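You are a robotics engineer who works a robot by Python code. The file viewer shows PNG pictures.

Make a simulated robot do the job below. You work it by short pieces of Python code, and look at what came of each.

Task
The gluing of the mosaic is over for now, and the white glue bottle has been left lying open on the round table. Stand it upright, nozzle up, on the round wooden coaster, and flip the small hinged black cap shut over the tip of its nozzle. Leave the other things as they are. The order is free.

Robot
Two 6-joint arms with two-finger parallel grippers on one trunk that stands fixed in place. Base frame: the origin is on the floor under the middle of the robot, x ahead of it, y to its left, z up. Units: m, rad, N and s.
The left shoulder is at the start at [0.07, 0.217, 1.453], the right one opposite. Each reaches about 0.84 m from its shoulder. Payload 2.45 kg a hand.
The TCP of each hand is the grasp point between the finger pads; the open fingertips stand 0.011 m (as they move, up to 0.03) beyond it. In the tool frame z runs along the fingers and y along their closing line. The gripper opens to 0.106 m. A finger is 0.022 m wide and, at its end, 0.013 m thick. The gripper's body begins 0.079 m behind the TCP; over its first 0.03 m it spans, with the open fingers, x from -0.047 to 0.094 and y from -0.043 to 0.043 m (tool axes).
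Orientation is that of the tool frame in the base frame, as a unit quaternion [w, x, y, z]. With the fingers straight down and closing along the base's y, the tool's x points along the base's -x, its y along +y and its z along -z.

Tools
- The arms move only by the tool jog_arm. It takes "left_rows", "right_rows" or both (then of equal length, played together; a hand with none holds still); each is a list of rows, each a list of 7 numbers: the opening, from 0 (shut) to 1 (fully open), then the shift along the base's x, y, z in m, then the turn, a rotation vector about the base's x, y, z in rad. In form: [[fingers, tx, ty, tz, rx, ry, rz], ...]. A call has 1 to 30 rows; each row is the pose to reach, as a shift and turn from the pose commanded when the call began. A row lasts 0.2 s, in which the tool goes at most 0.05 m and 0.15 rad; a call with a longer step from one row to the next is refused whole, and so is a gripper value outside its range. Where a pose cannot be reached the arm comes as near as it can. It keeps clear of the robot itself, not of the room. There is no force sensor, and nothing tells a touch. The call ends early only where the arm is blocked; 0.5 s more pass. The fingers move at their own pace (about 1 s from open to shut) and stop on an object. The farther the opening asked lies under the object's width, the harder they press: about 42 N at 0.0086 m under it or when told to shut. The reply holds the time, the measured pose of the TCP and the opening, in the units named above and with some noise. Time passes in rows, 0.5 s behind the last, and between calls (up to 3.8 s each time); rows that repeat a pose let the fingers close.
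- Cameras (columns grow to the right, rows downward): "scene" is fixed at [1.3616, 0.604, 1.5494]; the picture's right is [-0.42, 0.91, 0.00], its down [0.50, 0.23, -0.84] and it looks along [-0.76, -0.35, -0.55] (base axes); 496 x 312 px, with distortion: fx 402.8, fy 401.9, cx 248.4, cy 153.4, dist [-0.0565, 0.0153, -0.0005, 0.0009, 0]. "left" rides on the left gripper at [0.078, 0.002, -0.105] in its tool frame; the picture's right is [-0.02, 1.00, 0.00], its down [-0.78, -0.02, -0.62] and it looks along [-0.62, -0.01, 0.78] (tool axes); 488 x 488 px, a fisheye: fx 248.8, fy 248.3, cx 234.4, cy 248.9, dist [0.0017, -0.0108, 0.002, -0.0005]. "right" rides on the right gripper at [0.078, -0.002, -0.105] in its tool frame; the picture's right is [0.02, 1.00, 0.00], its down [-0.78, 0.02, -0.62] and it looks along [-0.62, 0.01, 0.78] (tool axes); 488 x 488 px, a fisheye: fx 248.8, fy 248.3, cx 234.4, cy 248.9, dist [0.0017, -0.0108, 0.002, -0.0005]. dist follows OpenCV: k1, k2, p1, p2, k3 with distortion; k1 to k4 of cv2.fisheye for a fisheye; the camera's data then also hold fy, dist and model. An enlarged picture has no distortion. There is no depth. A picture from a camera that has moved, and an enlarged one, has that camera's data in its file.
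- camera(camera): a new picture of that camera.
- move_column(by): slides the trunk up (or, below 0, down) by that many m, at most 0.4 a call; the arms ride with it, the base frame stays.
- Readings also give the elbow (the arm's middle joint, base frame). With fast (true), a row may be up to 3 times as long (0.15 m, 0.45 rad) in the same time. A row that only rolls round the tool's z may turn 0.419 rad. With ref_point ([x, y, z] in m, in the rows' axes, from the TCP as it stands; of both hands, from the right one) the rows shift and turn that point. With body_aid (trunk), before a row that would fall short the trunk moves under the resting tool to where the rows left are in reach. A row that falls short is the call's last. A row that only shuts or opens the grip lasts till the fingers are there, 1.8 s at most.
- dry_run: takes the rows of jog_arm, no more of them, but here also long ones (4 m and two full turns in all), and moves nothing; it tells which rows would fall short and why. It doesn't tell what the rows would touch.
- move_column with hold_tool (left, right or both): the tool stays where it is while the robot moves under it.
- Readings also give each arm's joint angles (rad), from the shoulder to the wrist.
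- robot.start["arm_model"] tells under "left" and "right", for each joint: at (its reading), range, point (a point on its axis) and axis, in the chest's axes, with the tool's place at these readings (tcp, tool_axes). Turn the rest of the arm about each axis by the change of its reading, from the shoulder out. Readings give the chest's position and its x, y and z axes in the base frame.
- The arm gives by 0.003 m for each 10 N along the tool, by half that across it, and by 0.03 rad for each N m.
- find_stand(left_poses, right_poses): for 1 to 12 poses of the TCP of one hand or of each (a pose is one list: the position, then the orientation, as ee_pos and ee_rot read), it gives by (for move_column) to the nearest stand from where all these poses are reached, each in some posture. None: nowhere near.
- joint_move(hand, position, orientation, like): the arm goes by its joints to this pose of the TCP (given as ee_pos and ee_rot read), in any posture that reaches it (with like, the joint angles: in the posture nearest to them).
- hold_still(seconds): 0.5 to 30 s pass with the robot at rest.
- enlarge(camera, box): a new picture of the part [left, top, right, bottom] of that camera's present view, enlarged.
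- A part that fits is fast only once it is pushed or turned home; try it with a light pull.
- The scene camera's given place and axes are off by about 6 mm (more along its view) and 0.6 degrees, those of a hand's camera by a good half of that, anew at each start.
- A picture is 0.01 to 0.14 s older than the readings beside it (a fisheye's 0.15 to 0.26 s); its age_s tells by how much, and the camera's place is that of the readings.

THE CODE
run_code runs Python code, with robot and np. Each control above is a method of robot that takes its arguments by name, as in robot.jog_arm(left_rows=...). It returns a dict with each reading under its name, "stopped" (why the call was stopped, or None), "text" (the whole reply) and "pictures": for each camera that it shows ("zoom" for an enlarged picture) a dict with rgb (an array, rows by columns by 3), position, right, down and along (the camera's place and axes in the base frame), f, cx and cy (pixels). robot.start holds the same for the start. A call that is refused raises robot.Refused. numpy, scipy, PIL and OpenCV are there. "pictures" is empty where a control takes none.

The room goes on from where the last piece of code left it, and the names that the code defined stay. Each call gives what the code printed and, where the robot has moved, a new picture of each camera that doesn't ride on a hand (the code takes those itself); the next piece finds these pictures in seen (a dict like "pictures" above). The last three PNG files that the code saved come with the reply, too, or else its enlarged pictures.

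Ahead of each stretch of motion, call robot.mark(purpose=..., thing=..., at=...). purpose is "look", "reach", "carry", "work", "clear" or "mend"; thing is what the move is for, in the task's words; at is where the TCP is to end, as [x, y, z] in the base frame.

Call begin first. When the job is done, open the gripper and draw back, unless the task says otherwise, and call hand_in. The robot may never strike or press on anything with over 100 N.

Request:
begin()

```text
The code runs in /workdir/runs/start0.
time: 0.0
left_ee_pos: [0.2731, 0.4006, 0.9655]
left_ee_rot: [-0.001, 0.0, 1.0, -0.001]
left_opening: 0.1059
left_joint angles: [-0.817, 1.37, 0.0, 2.011, 0.997, -0.925, 0.55]
left_elbow: [0.0456, 0.5063, 1.3911]
right_ee_pos: [0.5315, -0.2152, 1.0261]
right_ee_rot: [-0.002, 0.0, 1.0, -0.001]
right_opening: 0.1059
right_joint angles: [0.389, 0.0, 0.0, 1.445, 0.0, -1.834, 0.0]
right_elbow: [0.2069, -0.2184, 1.1875]
trunk travel left (down, up): [-0.926, 0.014]
chest position: [0.0024, 0.0021, 1.4527]
chest axes: [[1.0, 0.0, -0.0022], [0.0, 1.0, -0.0011], [0.0022, 0.0011, 1.0]]
at 0 s; pictures: scene
```

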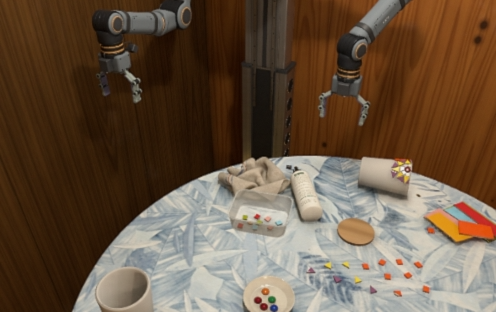

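```python
import numpy as np, cv2
from PIL import Image
print(robot.start.keys())
print(robot.start['arm_model'])
S=robot.start['pictures']['scene']
print({k:v for k,v in S.items() if k!='rgb'})
z=robot.enlarge(camera='scene', box=[270,150,350,230])
print(z['text'])
Z1=z['pictures']['zoom']
print({k:v for k,v in Z1.items() if k!='rgb'}, Z1['rgb'].shape)
Image.fromarray(Z1['rgb']).save('z1.png')
l=robot.camera(camera='left'); r=robot.camera(camera='right')
L0=l['pictures']['left']; R0=r['pictures']['right']
Image.fromarray(L0['rgb']).save('l0.png');Image.fromarray(R0['rgb']).save('r0.png')
print({k:v for k,v in L0.items() if k!='rgb'})
print({k:v for k,v in R0.items() if k!='rgb'})
```

```text
dict_keys(['stopped', 'text', 'time', 'left_ee_pos', 'left_ee_rot', 'left_opening', 'left_joint angles', 'left_elbow', 'right_ee_pos', 'right_ee_rot', 'right_opening', 'right_joint angles', 'right_elbow', 'trunk travel left (down, up)', 'chest position', 'chest axes', 'pictures', 'arm_model'])
{'left': {'at': [-0.81716, 1.36991, 0.0, 2.01149, 0.99606, -0.92485, 0.5503], 'range': [[-1.15192, 2.96706], [-0.40143, 2.56563], [0.0, 0.0], [0.03491, 2.51327], [-2.86234, 2.86234], [-2.00713, 0.95993], [-3.00197, 3.00197]], 'point': [[0.0668, 0.146, 0.0008], [0.0668, 0.2151, 0.0008], [0.0538, 0.3026, -0.0113], [0.0439, 0.5067, -0.0611], [0.1191, 0.4899, -0.1358], [0.2686, 0.3984, -0.2674], [0.2688, 0.3985, -0.3224]], 'axis': [[0.0, -1.0, -0.0011], [0.6859, 0.0008, -0.7277], [0.0, 0.0, 0.0], [-0.7131, -0.1988, -0.6723], [-0.6823, 0.4173, 0.6003], [-0.523, -0.8524, -0.0019], [-0.0027, -0.0005, 1.0]], 'slides': [False, False, False, False, False, False, False], 'tcp': [0.2692, 0.3986, -0.4844], 'tool_axes': [[-1.0, 0.0, -0.0027], [0.0, 1.0, 0.0005], [0.0027, 0.0005, -1.0]]}, 'right': {'at': [0.38921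, 0.0, 0.0, 1.44548, -0.00017, -1.83364, 0.0], 'range': [[-1.15192, 2.96706], [-0.40143, 2.56563], [0.0, 0.0], [0.03491, 2.51327], [-2.86234, 2.86234], [-2.00713, 0.95993], [-3.00197, 3.00197]], 'point': [[0.0668, -0.1493, 0.0004], [0.0668, -0.2183, 0.0003], [0.1009, -0.2182, -0.0822], [0.2077, -0.218, -0.2635], [0.315, -0.218, -0.2649], [0.5265, -0.218, -0.2072], [0.5267, -0.218, -0.2622]], 'axis': [[0.0, -1.0, -0.0011], [-0.9244, 0.0004, -0.3815], [0.0, 0.0, 0.0], [0.0, -1.0, -0.0012], [0.9648, -0.0003, 0.263], [0.0, -1.0, -0.0011], [0.0034, 0.0011, -1.0]], 'slides': [False, False, False, False, False, False, False], 'tcp': [0.5272, -0.2178, -0.4242], 'tool_axes': [[-1.0, 0.0, -0.0034], [-0.0001, 1.0, 0.0011], [0.0034, 0.0011, -1.0]]}}
{'position': array([1.3616, 0.604 , 1.5494]), 'right': array([-0.4239,  0.9057,  0.    ]), 'down': array([ 0.4966,  0.2324, -0.8363]), 'along': array([-0.7574, -0.3545, -0.5483]), 'f': 402.8, 'cx': 248.4, 'cy': 153.4, 'fy': 401.9, 'dist': array([-0.0565,  0.0153, -0.0005,  0.0009,  0.    ]), 'model': 'radial', 'age_s': 0.064}
3.87 times; it has an f, cx and cy of its own
{'position': array([1.3616, 0.604 , 1.5494]), 'right': array([-0.4239,  0.9057,  0.    ]), 'down': array([ 0.4966,  0.2324, -0.8363]), 'along': array([-0.7574, -0.3545, -0.5483]), 'f': 1558.1, 'cx': 8.6, 'cy': 13.0, 'age_s': 0.064} (312, 496, 3)
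{'position': array([0.1956, 0.404 , 1.0702]), 'right': array([ 0.0216,  0.9998, -0.0017]), 'down': array([ 0.784 , -0.0158,  0.6206]), 'along': array([ 0.6205, -0.0147, -0.7841]), 'f': 248.8, 'cx': 234.4, 'cy': 248.9, 'fy': 248.3, 'dist': array([ 0.0017, -0.0108,  0.002 , -0.0005]), 'model': 'fisheye', 'age_s': 0.21}
{'position': array([ 0.4545, -0.2168,  1.1307]), 'right': array([-0.0209,  0.9998,  0.    ]), 'down': array([0.7839, 0.0163, 0.6207]), 'along': array([ 0.6206,  0.0129, -0.7841]), 'f': 248.8, 'cx': 234.4, 'cy': 248.9, 'fy': 248.3, 'dist': array([ 0.0017, -0.0108,  0.002 , -0.0005]), 'model': 'fisheye', 'age_s': 0.177}
at 0 s; pictures: z1.png, l0.png, r0.png
```

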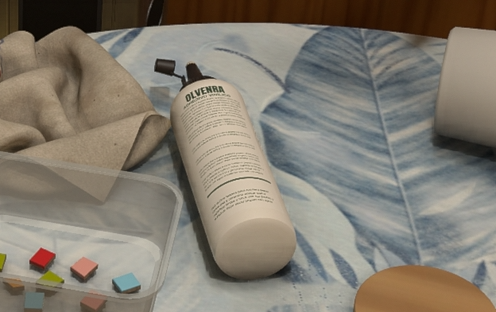

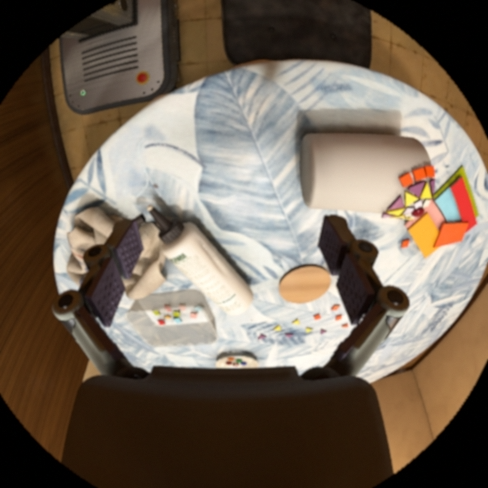

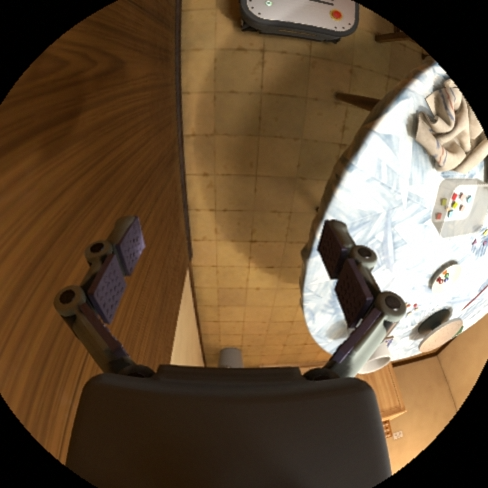

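```python
def save(P,name,scale=1):
    im=Image.fromarray(P['rgb'])
    if scale!=1: im=im.resize((int(im.width*scale),int(im.height*scale)),Image.LANCZOS)
    im.save(name)
def info(P): return {k:(np.round(v,4).tolist() if isinstance(v,np.ndarray) else v) for k,v in P.items() if k!='rgb'}
def zoom(cam,box):
    return robot.enlarge(camera=cam,box=list(box))['pictures']['zoom']
Zs2=zoom('scene',[270,152,322,184.7]); save(Zs2,'a.png',2); print(info(Zs2),Zs2['rgb'].shape)
Zl1=zoom('left',[125,185,275,335]); save(Zl1,'b.png',2); print(info(Zl1),Zl1['rgb'].shape)
Zl2=zoom('left',[125,185,205,265]); save(Zl2,'c.png',2); print(info(Zl2),Zl2['rgb'].shape)
```

```text
{'position': [1.3616, 0.604, 1.5494], 'right': [-0.4239, 0.9057, 0.0], 'down': [0.4966, 0.2324, -0.8363], 'along': [-0.7574, -0.3545, -0.5483], 'f': 3817.2, 'cx': -203.8, 'cy': 13.5, 'age_s': 0.064} (312, 496, 3)
{'position': [0.1956, 0.404, 1.0702], 'right': [0.0216, 0.9998, -0.0017], 'down': [0.784, -0.0158, 0.6206], 'along': [0.6205, -0.0147, -0.7841], 'f': 727.6, 'cx': 360.4, 'cy': 205.2, 'age_s': 0.21} (488, 488, 3)
{'position': [0.1956, 0.404, 1.0702], 'right': [0.0216, 0.9998, -0.0017], 'down': [0.784, -0.0158, 0.6206], 'along': [0.6205, -0.0147, -0.7841], 'f': 1341.7, 'cx': 647.2, 'cy': 386.6, 'age_s': 0.21} (488, 488, 3)
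at 0 s; pictures: a.png, b.png, c.png
```

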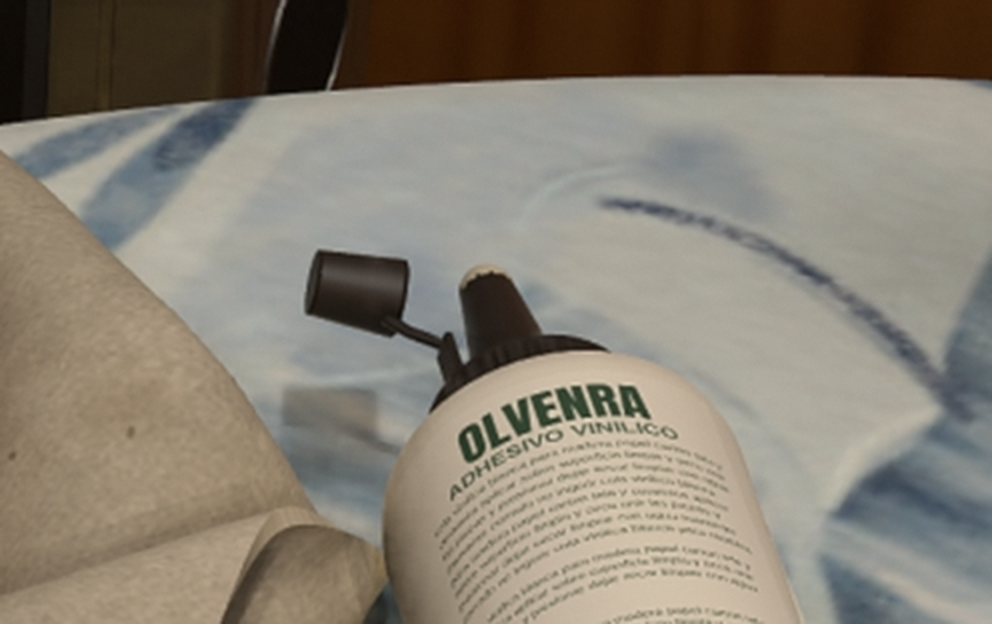

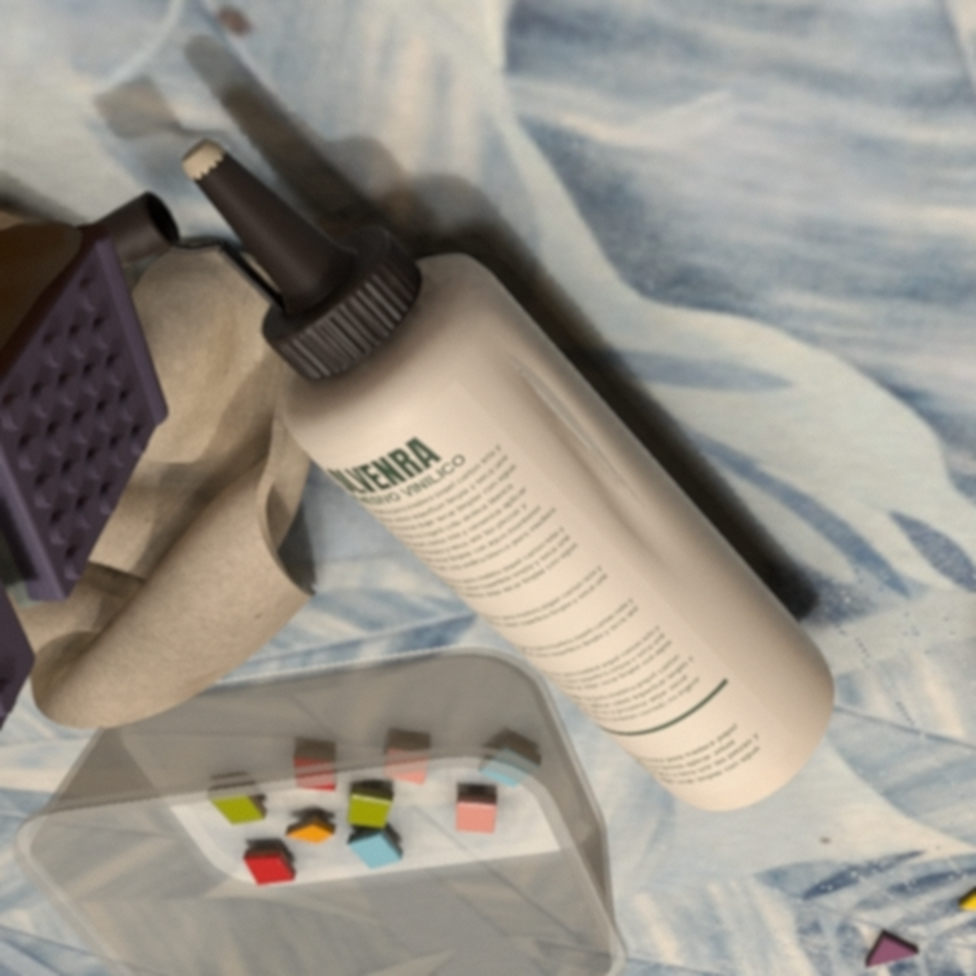

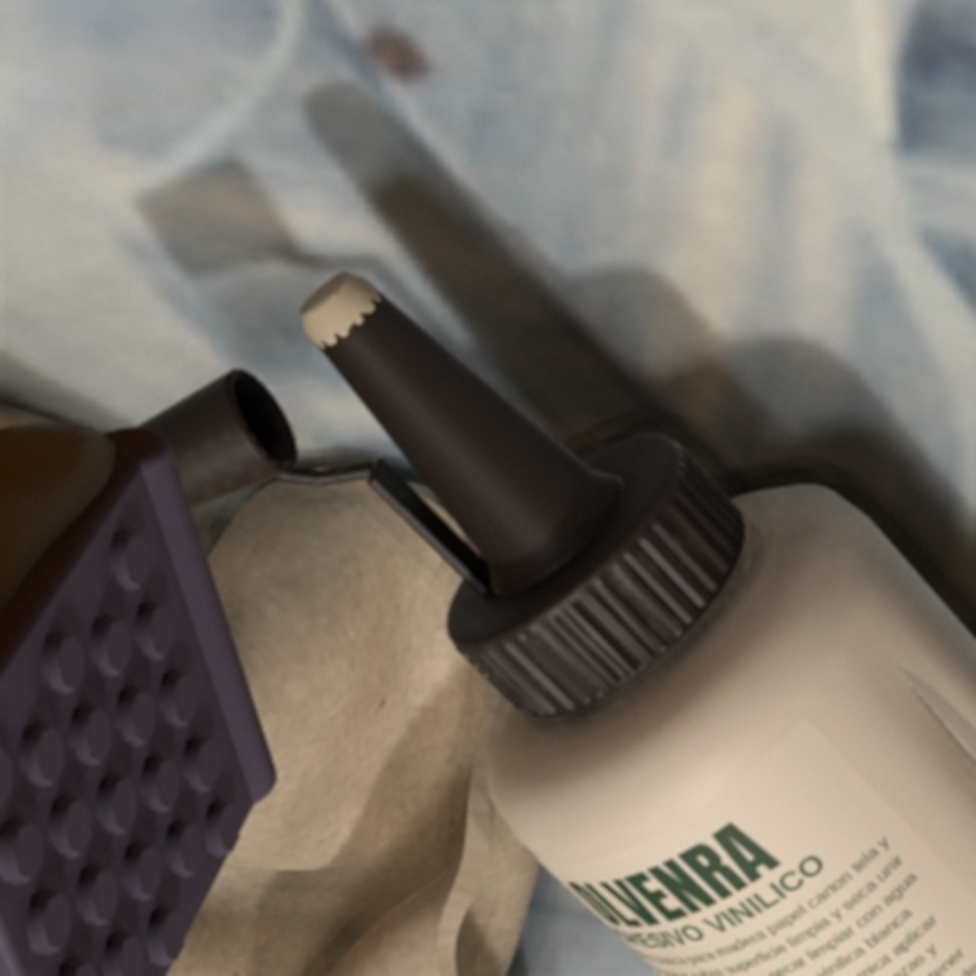

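```python
from scipy.spatial.transform import Rotation as Rot
from scipy.optimize import least_squares
def axes(P): return np.array([P['right'],P['down'],P['along']],float)
def ray(P,u,v):
    m=P.get('model')
    fy=P.get('fy',P['f'])
    K=np.array([[P['f'],0,P['cx']],[0,fy,P['cy']],[0,0,1.]])
    if m=='fisheye':
        x=(u-P['cx'])/P['f'];y=(v-P['cy'])/fy
        td=np.hypot(x,y);k=P['dist'];t=td
        for _ in range(20): t=td/(1+k[0]*t**2+k[1]*t**4+k[2]*t**6+k[3]*t**8)
        d=np.array([np.sin(t)*x/td,np.sin(t)*y/td,np.cos(t)])
    elif m=='radial':
        p=cv2.undistortPoints(np.array([[[u,v]]],float),K,np.array(P['dist']))[0,0]; d=np.array([p[0],p[1],1])
    else: d=np.array([(u-P['cx'])/P['f'],(v-P['cy'])/fy,1])
    d=axes(P).T@d
    return np.array(P['position'],float),d/np.linalg.norm(d)
def proj(P,X):
    X=np.atleast_2d(X); c=(X-np.array(P['position']))@axes(P).T
    m=P.get('model'); fy=P.get('fy',P['f'])
    if m=='fisheye':
        r=np.hypot(c[:,0],c[:,1]);t=np.arctan2(r,c[:,2]);k=P['dist']
        td=t*(1+k[0]*t**2+k[1]*t**4+k[2]*t**6+k[3]*t**8); x=c[:,0]/r*td;y=c[:,1]/r*td
    else:
        x=c[:,0]/c[:,2];y=c[:,1]/c[:,2]
        if m=='radial':
            k1,k2,p1,p2,k3=P['dist'];r2=x*x+y*y;g=1+k1*r2+k2*r2**2+k3*r2**3
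            x,y=x*g+2*p1*x*y+p2*(r2+2*x*x),y*g+p1*(r2+2*y*y)+2*p2*x*y
    return np.stack([P['f']*x+P['cx'],fy*y+P['cy']],1)
def tri(*rs):
    A=np.zeros((3,3));b=np.zeros(3)
    for o,d in rs:
        M=np.eye(3)-np.outer(d,d);A+=M;b+=M@o
    X=np.linalg.solve(A,b)
    return np.round(X,4),[round(float(np.linalg.norm(np.cross(X-o,d))),4) for o,d in rs]
def onz(r,z): o,d=r; return np.round(o+d*(z-o[2])/d[2],4)
def r2(P,u,v,s=2): return ray(P,(u+.5)/s-.5,(v+.5)/s-.5)
print('tip',tri(r2(Zs2,485,277),r2(Zl2,338,300)))
print('hinge',tri(r2(Zs2,446,343),r2(Zl2,378,472)))
print('strap end',tri(r2(Zs2,388,322),r2(Zl2,285,470)))
print('coaster',tri(ray(S,356,230.5),ray(L0,305,283)))
print('red tile',tri(ray(Z1,42,256),r2(Zl1,268,868)))
print('blue tile',tri(ray(Z1,126,281),r2(Zl1,510,765)))
Zs3=zoom('scene',[290,205,440,299]); save(Zs3,'a.png',2)
Zl3=zoom('left',[240,240,360,360]); save(Zl3,'b.png',2)
Zs4=zoom('scene',[215,152,345,240]); save(Zs4,'c.png',2)
```

```text
tip (array([0.3375, 0.2928, 0.8035]), [0.0011, 0.0011])
hinge (array([0.3593, 0.293 , 0.8043]), [0.0005, 0.0005])
strap end (array([0.3585, 0.2824, 0.8048]), [0.0005, 0.0005])
coaster (array([0.5126, 0.5272, 0.7709]), [0.0042, 0.0042])
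red tile (array([0.5911, 0.261 , 0.7953]), [0.0101, 0.0101])
blue tile (array([0.5733, 0.3278, 0.7743]), [0.0004, 0.0004])
at 0 s; pictures: a.png, b.png, c.png
```

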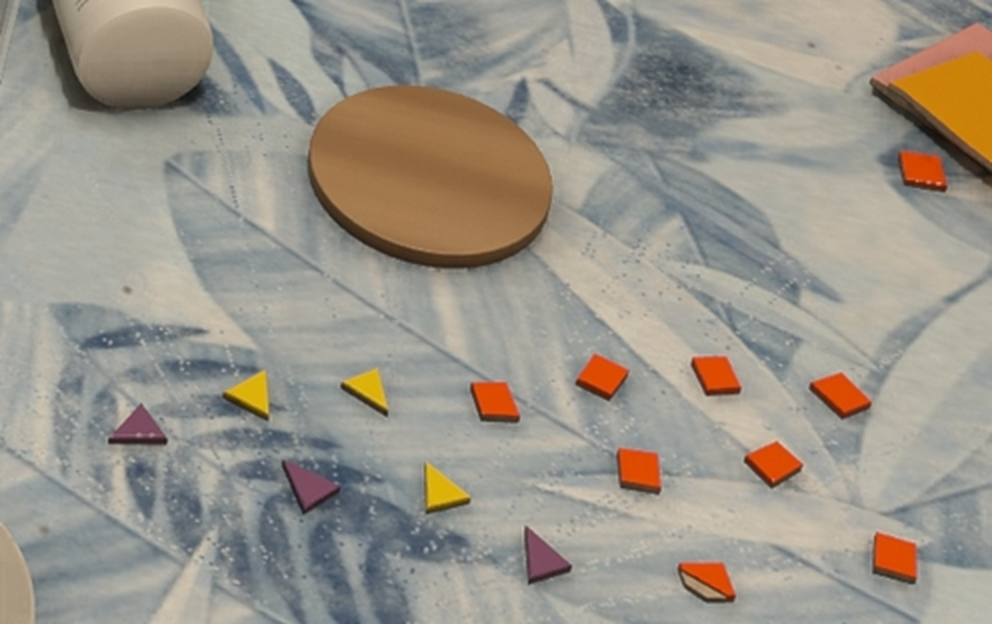

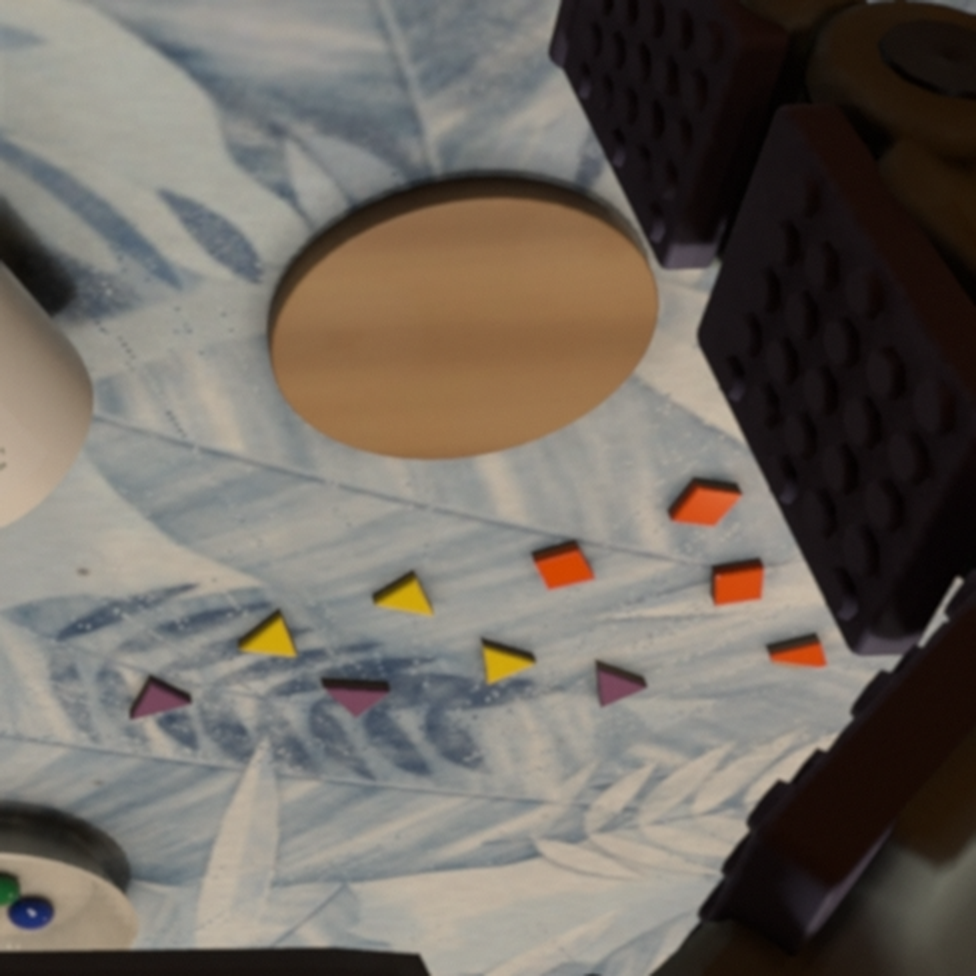

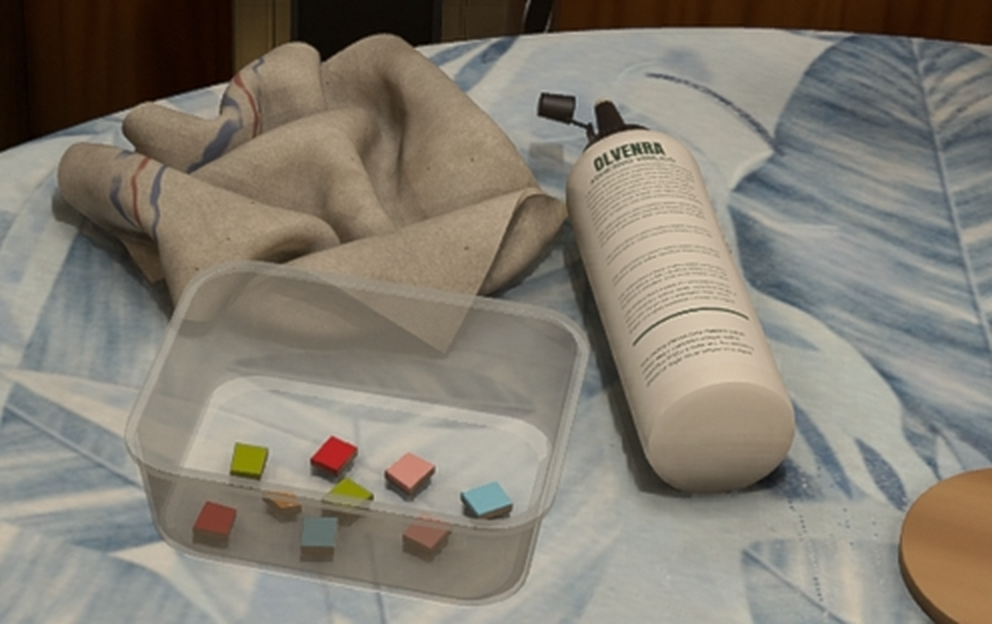

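```python
pairs={'purp1':((139,423),(160,700)),'y1':((252,393),(270,640)),'y2':((369,388),(405,597)),'r1':((495,399),(564,568)),'r2':((602,375),(705,504)),
'purp2':((308,484),(356,698)),'y3':((442,487),(503,662)),'r3':((639,468),(738,585)),'purp3':((543,557),(616,685)),'spot':((127,290),(83,571)),'coaster':((430,170),(465,327))}
for k,(a,b) in pairs.items():
    print(k,tri(r2(Zs3,*a),r2(Zl3,*b)))
Zr1=zoom('right',[400,70,488,250]); save(Zr1,'a.png',2)
Zl4=zoom('left',[280,100,480,300]); save(Zl4,'b.png',2)
Zs5=zoom('scene',[340,145,496,245]); save(Zs5,'c.png',2)
```

```text
purp1 (array([0.6931, 0.4586, 0.7685]), [0.002, 0.002])
y1 (array([0.6607, 0.4923, 0.7681]), [0.0033, 0.0033])
y2 (array([0.6395, 0.5319, 0.7679]), [0.004, 0.004])
r1 (array([0.6254, 0.577 , 0.7684]), [0.0042, 0.0042])
r2 (array([0.5963, 0.6119, 0.7682]), [0.0046, 0.0046])
purp2 (array([0.6941, 0.523 , 0.768 ]), [0.0032, 0.0032])
y3 (array([0.675 , 0.5677, 0.7679]), [0.004, 0.004])
r3 (array([0.6361, 0.6319, 0.7679]), [0.0048, 0.0048])
purp3 (array([0.6904, 0.6071, 0.7671]), [0.0044, 0.0044])
spot (array([0.6274, 0.4327, 0.7656]), [0.0022, 0.0022])
coaster (array([0.5162, 0.5282, 0.7727]), [0.0034, 0.0034])
at 0 s; pictures: a.png, b.png, c.png
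```

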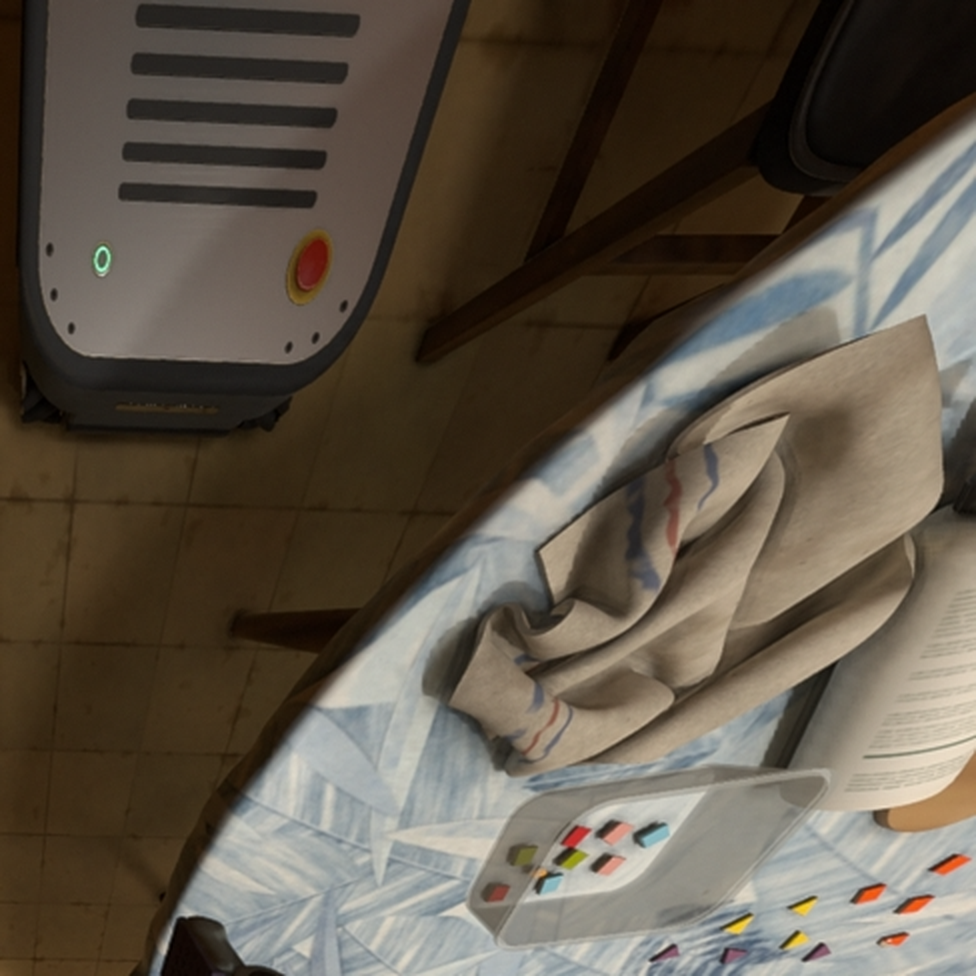

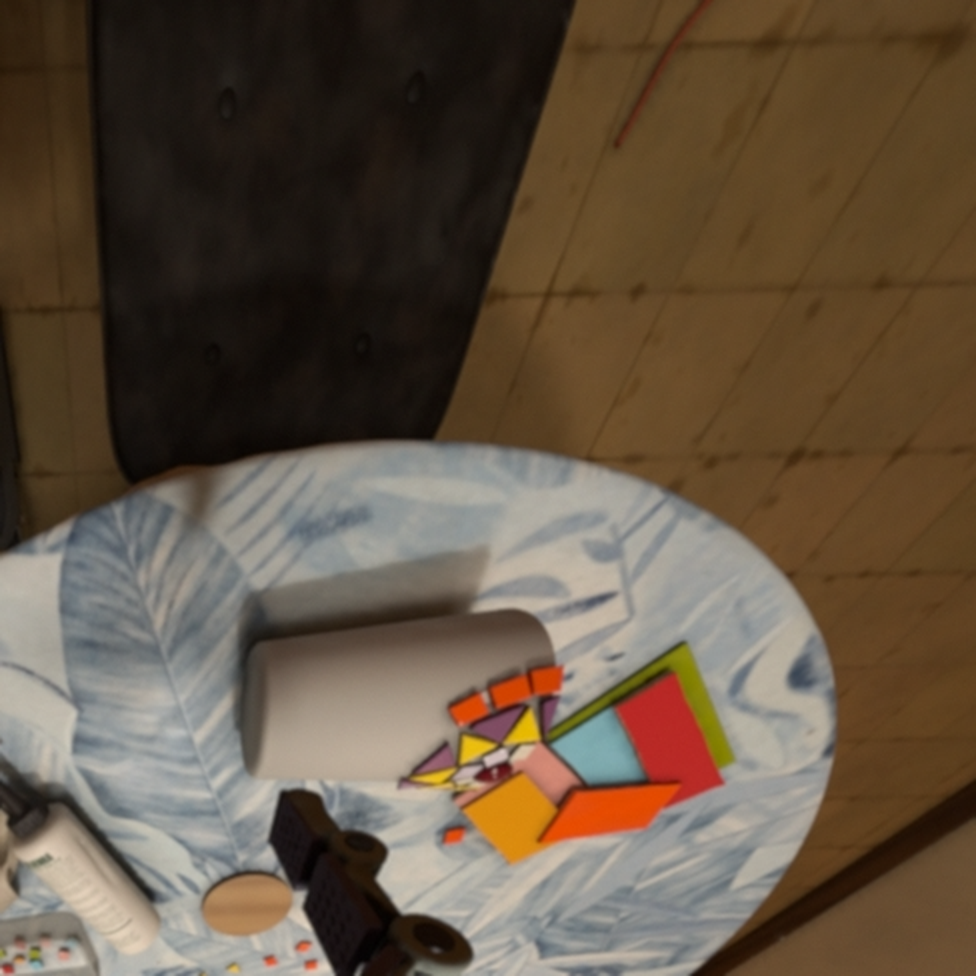

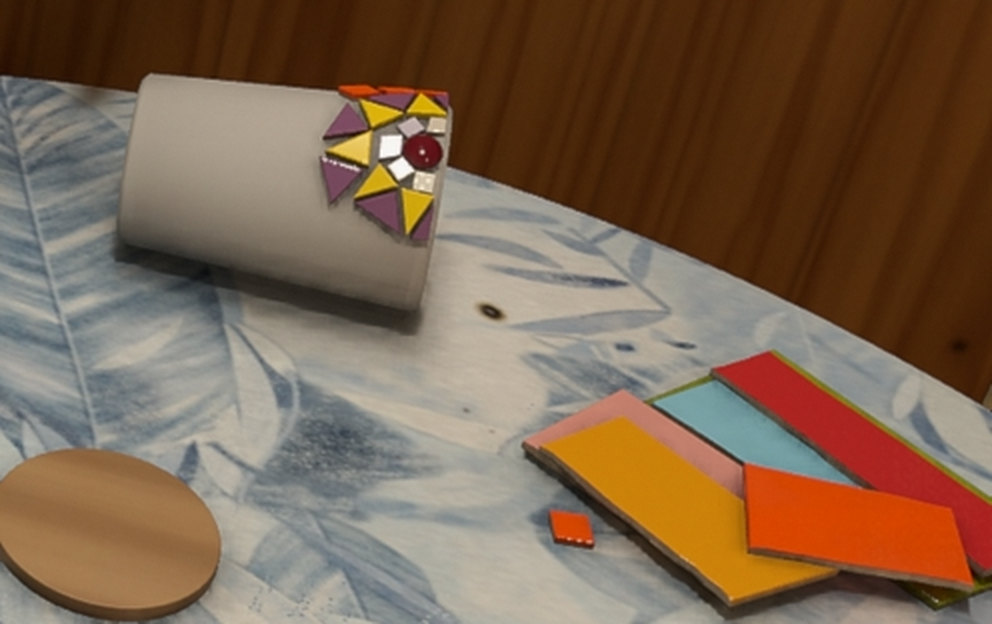

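```python
def corr(P,c):
    # c: 6-vector in camera axes (shift, rot)
    Q=dict(P); A=axes(P)
    Q['position']=np.array(P['position'])+A.T@c[:3]
    B=(A.T@Rot.from_rotvec(c[3:]).as_matrix()).T
    Q['right'],Q['down'],Q['along']=B
    return Q
h=lambda u,v,s=2:((u+.5)/s-.5,(v+.5)/s-.5)
obs={}
for k,(a,b) in pairs.items(): obs[k]=[('s',Zs3,h(*a)),('l',Zl3,h(*b))]
for k,p in {'purp1':(665,953),'y1':(738,925),'y2':(803,906),'r1':(869,895),'r2':(950,863),'purp2':(735,956),'y3':(794,941),'r3':(913,906),'purp3':(818,954)}.items(): obs[k].append(('r',Zr1,h(*p)))
for k,(a,b,c) in {'tg':((249,459),(238,806),(523,856)),'tr':((334,455),(314,771),(577,836)),'tp':((410,469),(407,764),(615,831)),'tb':((486,497),(509,766),(653,835)),'tp2':((425,535),(476,816),(609,864)),'tb2':((319,535),(374,849),(548,883)),'tr2':((214,520),(268,869),(496,892))}.items():
    obs[k]=[('s',Zs4,h(*a)),('l',Zl1,h(*b)),('r',Zr1,h(*c))]
obs['tip']=[('s',Zs2,h(484,277)),('l',Zl2,h(336,297))]
obs['hinge']=[('s',Zs2,h(446,343)),('l',Zl2,h(378,472))]
obs['strap']=[('s',Zs2,h(388,322)),('l',Zl2,h(285,470))]
obs['rt']=[('s',Zs5,h(571,527)),('l',Zl4,h(454,835))]
obs['gem']=[('s',Zs5,h(422,152)),('l',Zl4,h(493,770))]
keys=list(obs)
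def BA(obs,flat=()):
    keys=list(obs)
    X0=np.array([tri(*[ray(P,*uv) for c,P,uv in obs[k]])[0] for k in keys])
    def res(p):
        C={'s':p[0:6],'l':p[6:12],'r':p[12:18]}; X=p[18:].reshape(-1,3); out=[]
        for k,x in zip(keys,X):
            for c,P,uv in obs[k]:
                out+=list((proj(corr(P,C[c]),x)[0]-uv)/1.0)
        out+=list(C['s']/np.array([.004,.004,.006,.007,.007,.007]))
        for c in 'lr': out+=list(C[c]/np.array([.002,.002,.003,.005,.005,.005]))
        zf=np.array([X[keys.index(k),2] for k in flat])
        if len(zf): out+=list((zf-zf.mean())/.0005)
        return np.array(out)
    s=least_squares(res,np.r_[np.zeros(18),X0.ravel()],loss='soft_l1',x_scale=0.01)
    return {'s':s.x[:6],'l':s.x[6:12],'r':s.x[12:18]},dict(zip(keys,s.x[18:].reshape(-1,3))),s
flat=['purp1','y1','y2','r1','r2','purp2','y3','r3','purp3','rt']
C,X,s=BA(obs,flat)
np.set_printoptions(precision=4,suppress=True,linewidth=150)
print(C)
for k in X: print(k,X[k],[np.round(proj(corr(P,C[c]),X[k])[0]-uv,1) for c,P,uv in obs[k]])
```

```text
{'s': array([-0.0056,  0.0033, -0.0018, -0.0077, -0.0004,  0.0016]), 'l': array([-0.0005, -0.0003, -0.0012,  0.0004,  0.005 ,  0.0013]), 'r': array([ 0.0011, -0.    , -0.0008,  0.0002,  0.002 , -0.0033])}
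purp1 [0.7048 0.4592 0.7615] [array([0.3, 0.8]), array([-1.1, -0.2]), array([2.1, 0.1])]
y1 [0.6715 0.4935 0.7615] [array([-0.2, -0.4]), array([ 0.5, -0.1]), array([-0.7,  0.4])]
y2 [0.6498 0.5334 0.7613] [array([-0.6, -0.6]), array([0.9, 0.1]), array([-0.4,  0.4])]
r1 [0.6355 0.5791 0.7615] [array([-0.1,  0.1]), array([ 0.1, -0. ]), array([-0.2, -0.3])]
r2 [0.6053 0.6143 0.7614] [array([ 0. , -0.5]), array([ 0.2, -0.1]), array([-0.4,  0.7])]
purp2 [0.705  0.5246 0.7617] [array([0.3, 0.1]), array([-0. , -0.2]), array([-1.1, -0.6])]
y3 [0.6859 0.5695 0.7614] [array([-0.4,  0.6]), array([-0.1,  0.1]), array([ 1.5, -0.6])]
r3 [0.6457 0.6345 0.7615] [array([-0.1,  0.1]), array([0. , 0.1]), array([ 0.1, -0.3])]
purp3 [0.7008 0.6093 0.7613] [array([-0.3,  0.1]), array([0.1, 0.4]), array([ 0.4, -0.6])]
spot [0.6385 0.4331 0.758 ] [array([-0., -0.]), array([ 0., -0.])]
coaster [0.5255 0.5301 0.7641] [array([ 0.7, -0. ]), array([-0.4,  0. ])]
tg [0.6042 0.2318 0.7654] [array([-0.1,  0.5]), array([-0.2,  0.2]), array([ 0.5, -0.6])]
tr [0.5863 0.2615 0.7652] [array([ 0.2, -0.4]), array([0.3, 0.2]), array([-1.1, -0.4])]
tp [0.5824 0.2928 0.7657] [array([-0.1,  0.4]), array([-0.3, -0.2]), array([0.8, 0.3])]
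tb [0.5844 0.3263 0.7656] [array([-0. ,  0.4]), array([-0.3, -0. ]), array([0.5, 0. ])]
tp2 [0.6123 0.3121 0.7647] [array([ 0.3, -0.5]), array([ 0.1, -0.1]), array([-0.8,  0.7])]
tb2 [0.6303 0.2741 0.7647] [array([-0.5, -0.2]), array([ 0.4, -0.2]), array([0.2, 0.2])]
tr2 [0.6408 0.2341 0.7651] [array([0.1, 0.2]), array([-0.3, -0.1]), array([0.2, 0.5])]
tip [0.3433 0.2892 0.79  ] [array([2.3, 0.7]), array([-1. ,  0.2])]
hinge [0.3662 0.2895 0.7917] [array([-0.3, -0.2]), array([ 0.2, -0.1])]
strap [0.3653 0.2786 0.7922] [array([-0.8, -0.5]), array([ 0.6, -0.1])]
rt [0.4338 0.7183 0.7614] [array([ 0.1, -0.3]), array([-0.1,  0.5])]
gem [0.3102 0.6199 0.8571] [array([ 0.2, -0.1]), array([-0.2, -0. ])]
at 0 s; pictures: none, as the robot has not moved
```

```python
cs=lambda P:corr(P,C['s']); cl=lambda P:corr(P,C['l']); cr=lambda P:corr(P,C['r'])
sil=[r2(cl(Zl1),*p) for p in [(330,476),(450,588),(560,692),(660,785),(520,305),(640,446),(760,580),(812,640)]]+[r2(cs(Zs4),*p) for p in [(573,222),(597,305),(620,378),(640,440),(702,180),(732,255),(760,328),(785,392)]]
def ld(o,d,a,u):
    n=np.cross(d,u);n/=np.linalg.norm(n);return abs((o-a)@n)
def res(p):
    a=np.array([0.45,p[0],p[1]]);u=np.array([np.cos(p[2]),np.sin(p[2]),p[3]]);u/=np.linalg.norm(u)
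    return [ld(o,d,a,u)-p[4] for o,d in sil]
s=least_squares(res,[0.34,0.79,0.45,0,0.03]);print(s.x,np.round(s.fun,4))
p=s.x;a0=np.array([0.45,p[0],p[1]]);u0=np.array([np.cos(p[2]),np.sin(p[2]),p[3]]);u0/=np.linalg.norm(u0)
def along(r,a=None,u=None):
    a=a0 if a is None else a;u=u0 if u is None else u
    o,d=r;A=np.array([u,-d]).T;t=np.linalg.lstsq(A,o-a,rcond=None)[0];return t[0],np.linalg.norm(a+t[0]*u-o-t[1]*d)
print('tip',along(r2(cl(Zl2),334,294)),(X['tip']-a0)@u0, 'base',along(r2(cs(Zs4),720,437)))
def circ(c,n,r,N=60):
    n=n/np.linalg.norm(n);e=np.cross(n,[0.3,0.2,1]);e/=np.linalg.norm(e);f=np.cross(n,e);t=np.linspace(0,2*np.pi,N)
    return c+r*(np.outer(np.cos(t),e)+np.outer(np.sin(t),f))
def over(P,curves,name,s=2):
    im=np.array(Image.fromarray(P['rgb']).resize((P['rgb'].shape[1]*s,P['rgb'].shape[0]*s),Image.LANCZOS))
    cols=[(255,0,0),(0,255,0),(0,120,255),(255,0,255),(255,255,0),(0,255,255)]
    for i,cu in enumerate(curves):
        q=((proj(P,cu)+.5)*s-.5)
        if len(q)==1: cv2.circle(im,tuple(np.round(q[0]).astype(int).tolist()),3,cols[i%6],-1)
        else: cv2.polylines(im,[np.round(q*16).astype(np.int32)],False,cols[i%6],1,cv2.LINE_AA,4)
    Image.fromarray(im).save(name)
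tt=(X['tip']-a0)@u0; tb=along(r2(cs(Zs4),720,437))[0]
cur=[circ(a0+u0*tb,u0,p[4]),circ(a0+u0*(tt+0.06),u0,p[4]),circ(a0+u0*(tt+0.04),u0,0.017),circ(a0+u0*(tt+0.052),u0,0.017),circ(a0+u0*tt,u0,0.004),circ(X['coaster'],np.array([0,0,1.]),0.045)]
over(cl(Zl1),cur,'a.png');over(cs(Zs4),cur,'b.png');over(cl(Zl3),cur,'c.png')
```

```text
[ 0.3529  0.789   0.5449 -0.0065  0.0304] [ 0.0002  0.0002  0.0004  0.0003  0.0005 -0.0001  0.0004  0.0003 -0.0008  0.      0.     -0.0002 -0.0007 -0.0002 -0.0002 -0.0001]
tip (np.float64(-0.1244069073176708), np.float64(0.0008098142598985457)) -0.12425787154255984 base (np.float64(0.10106199810262743), np.float64(0.00020414323812558961))
at 0 s; pictures: a.png, b.png, c.png
```

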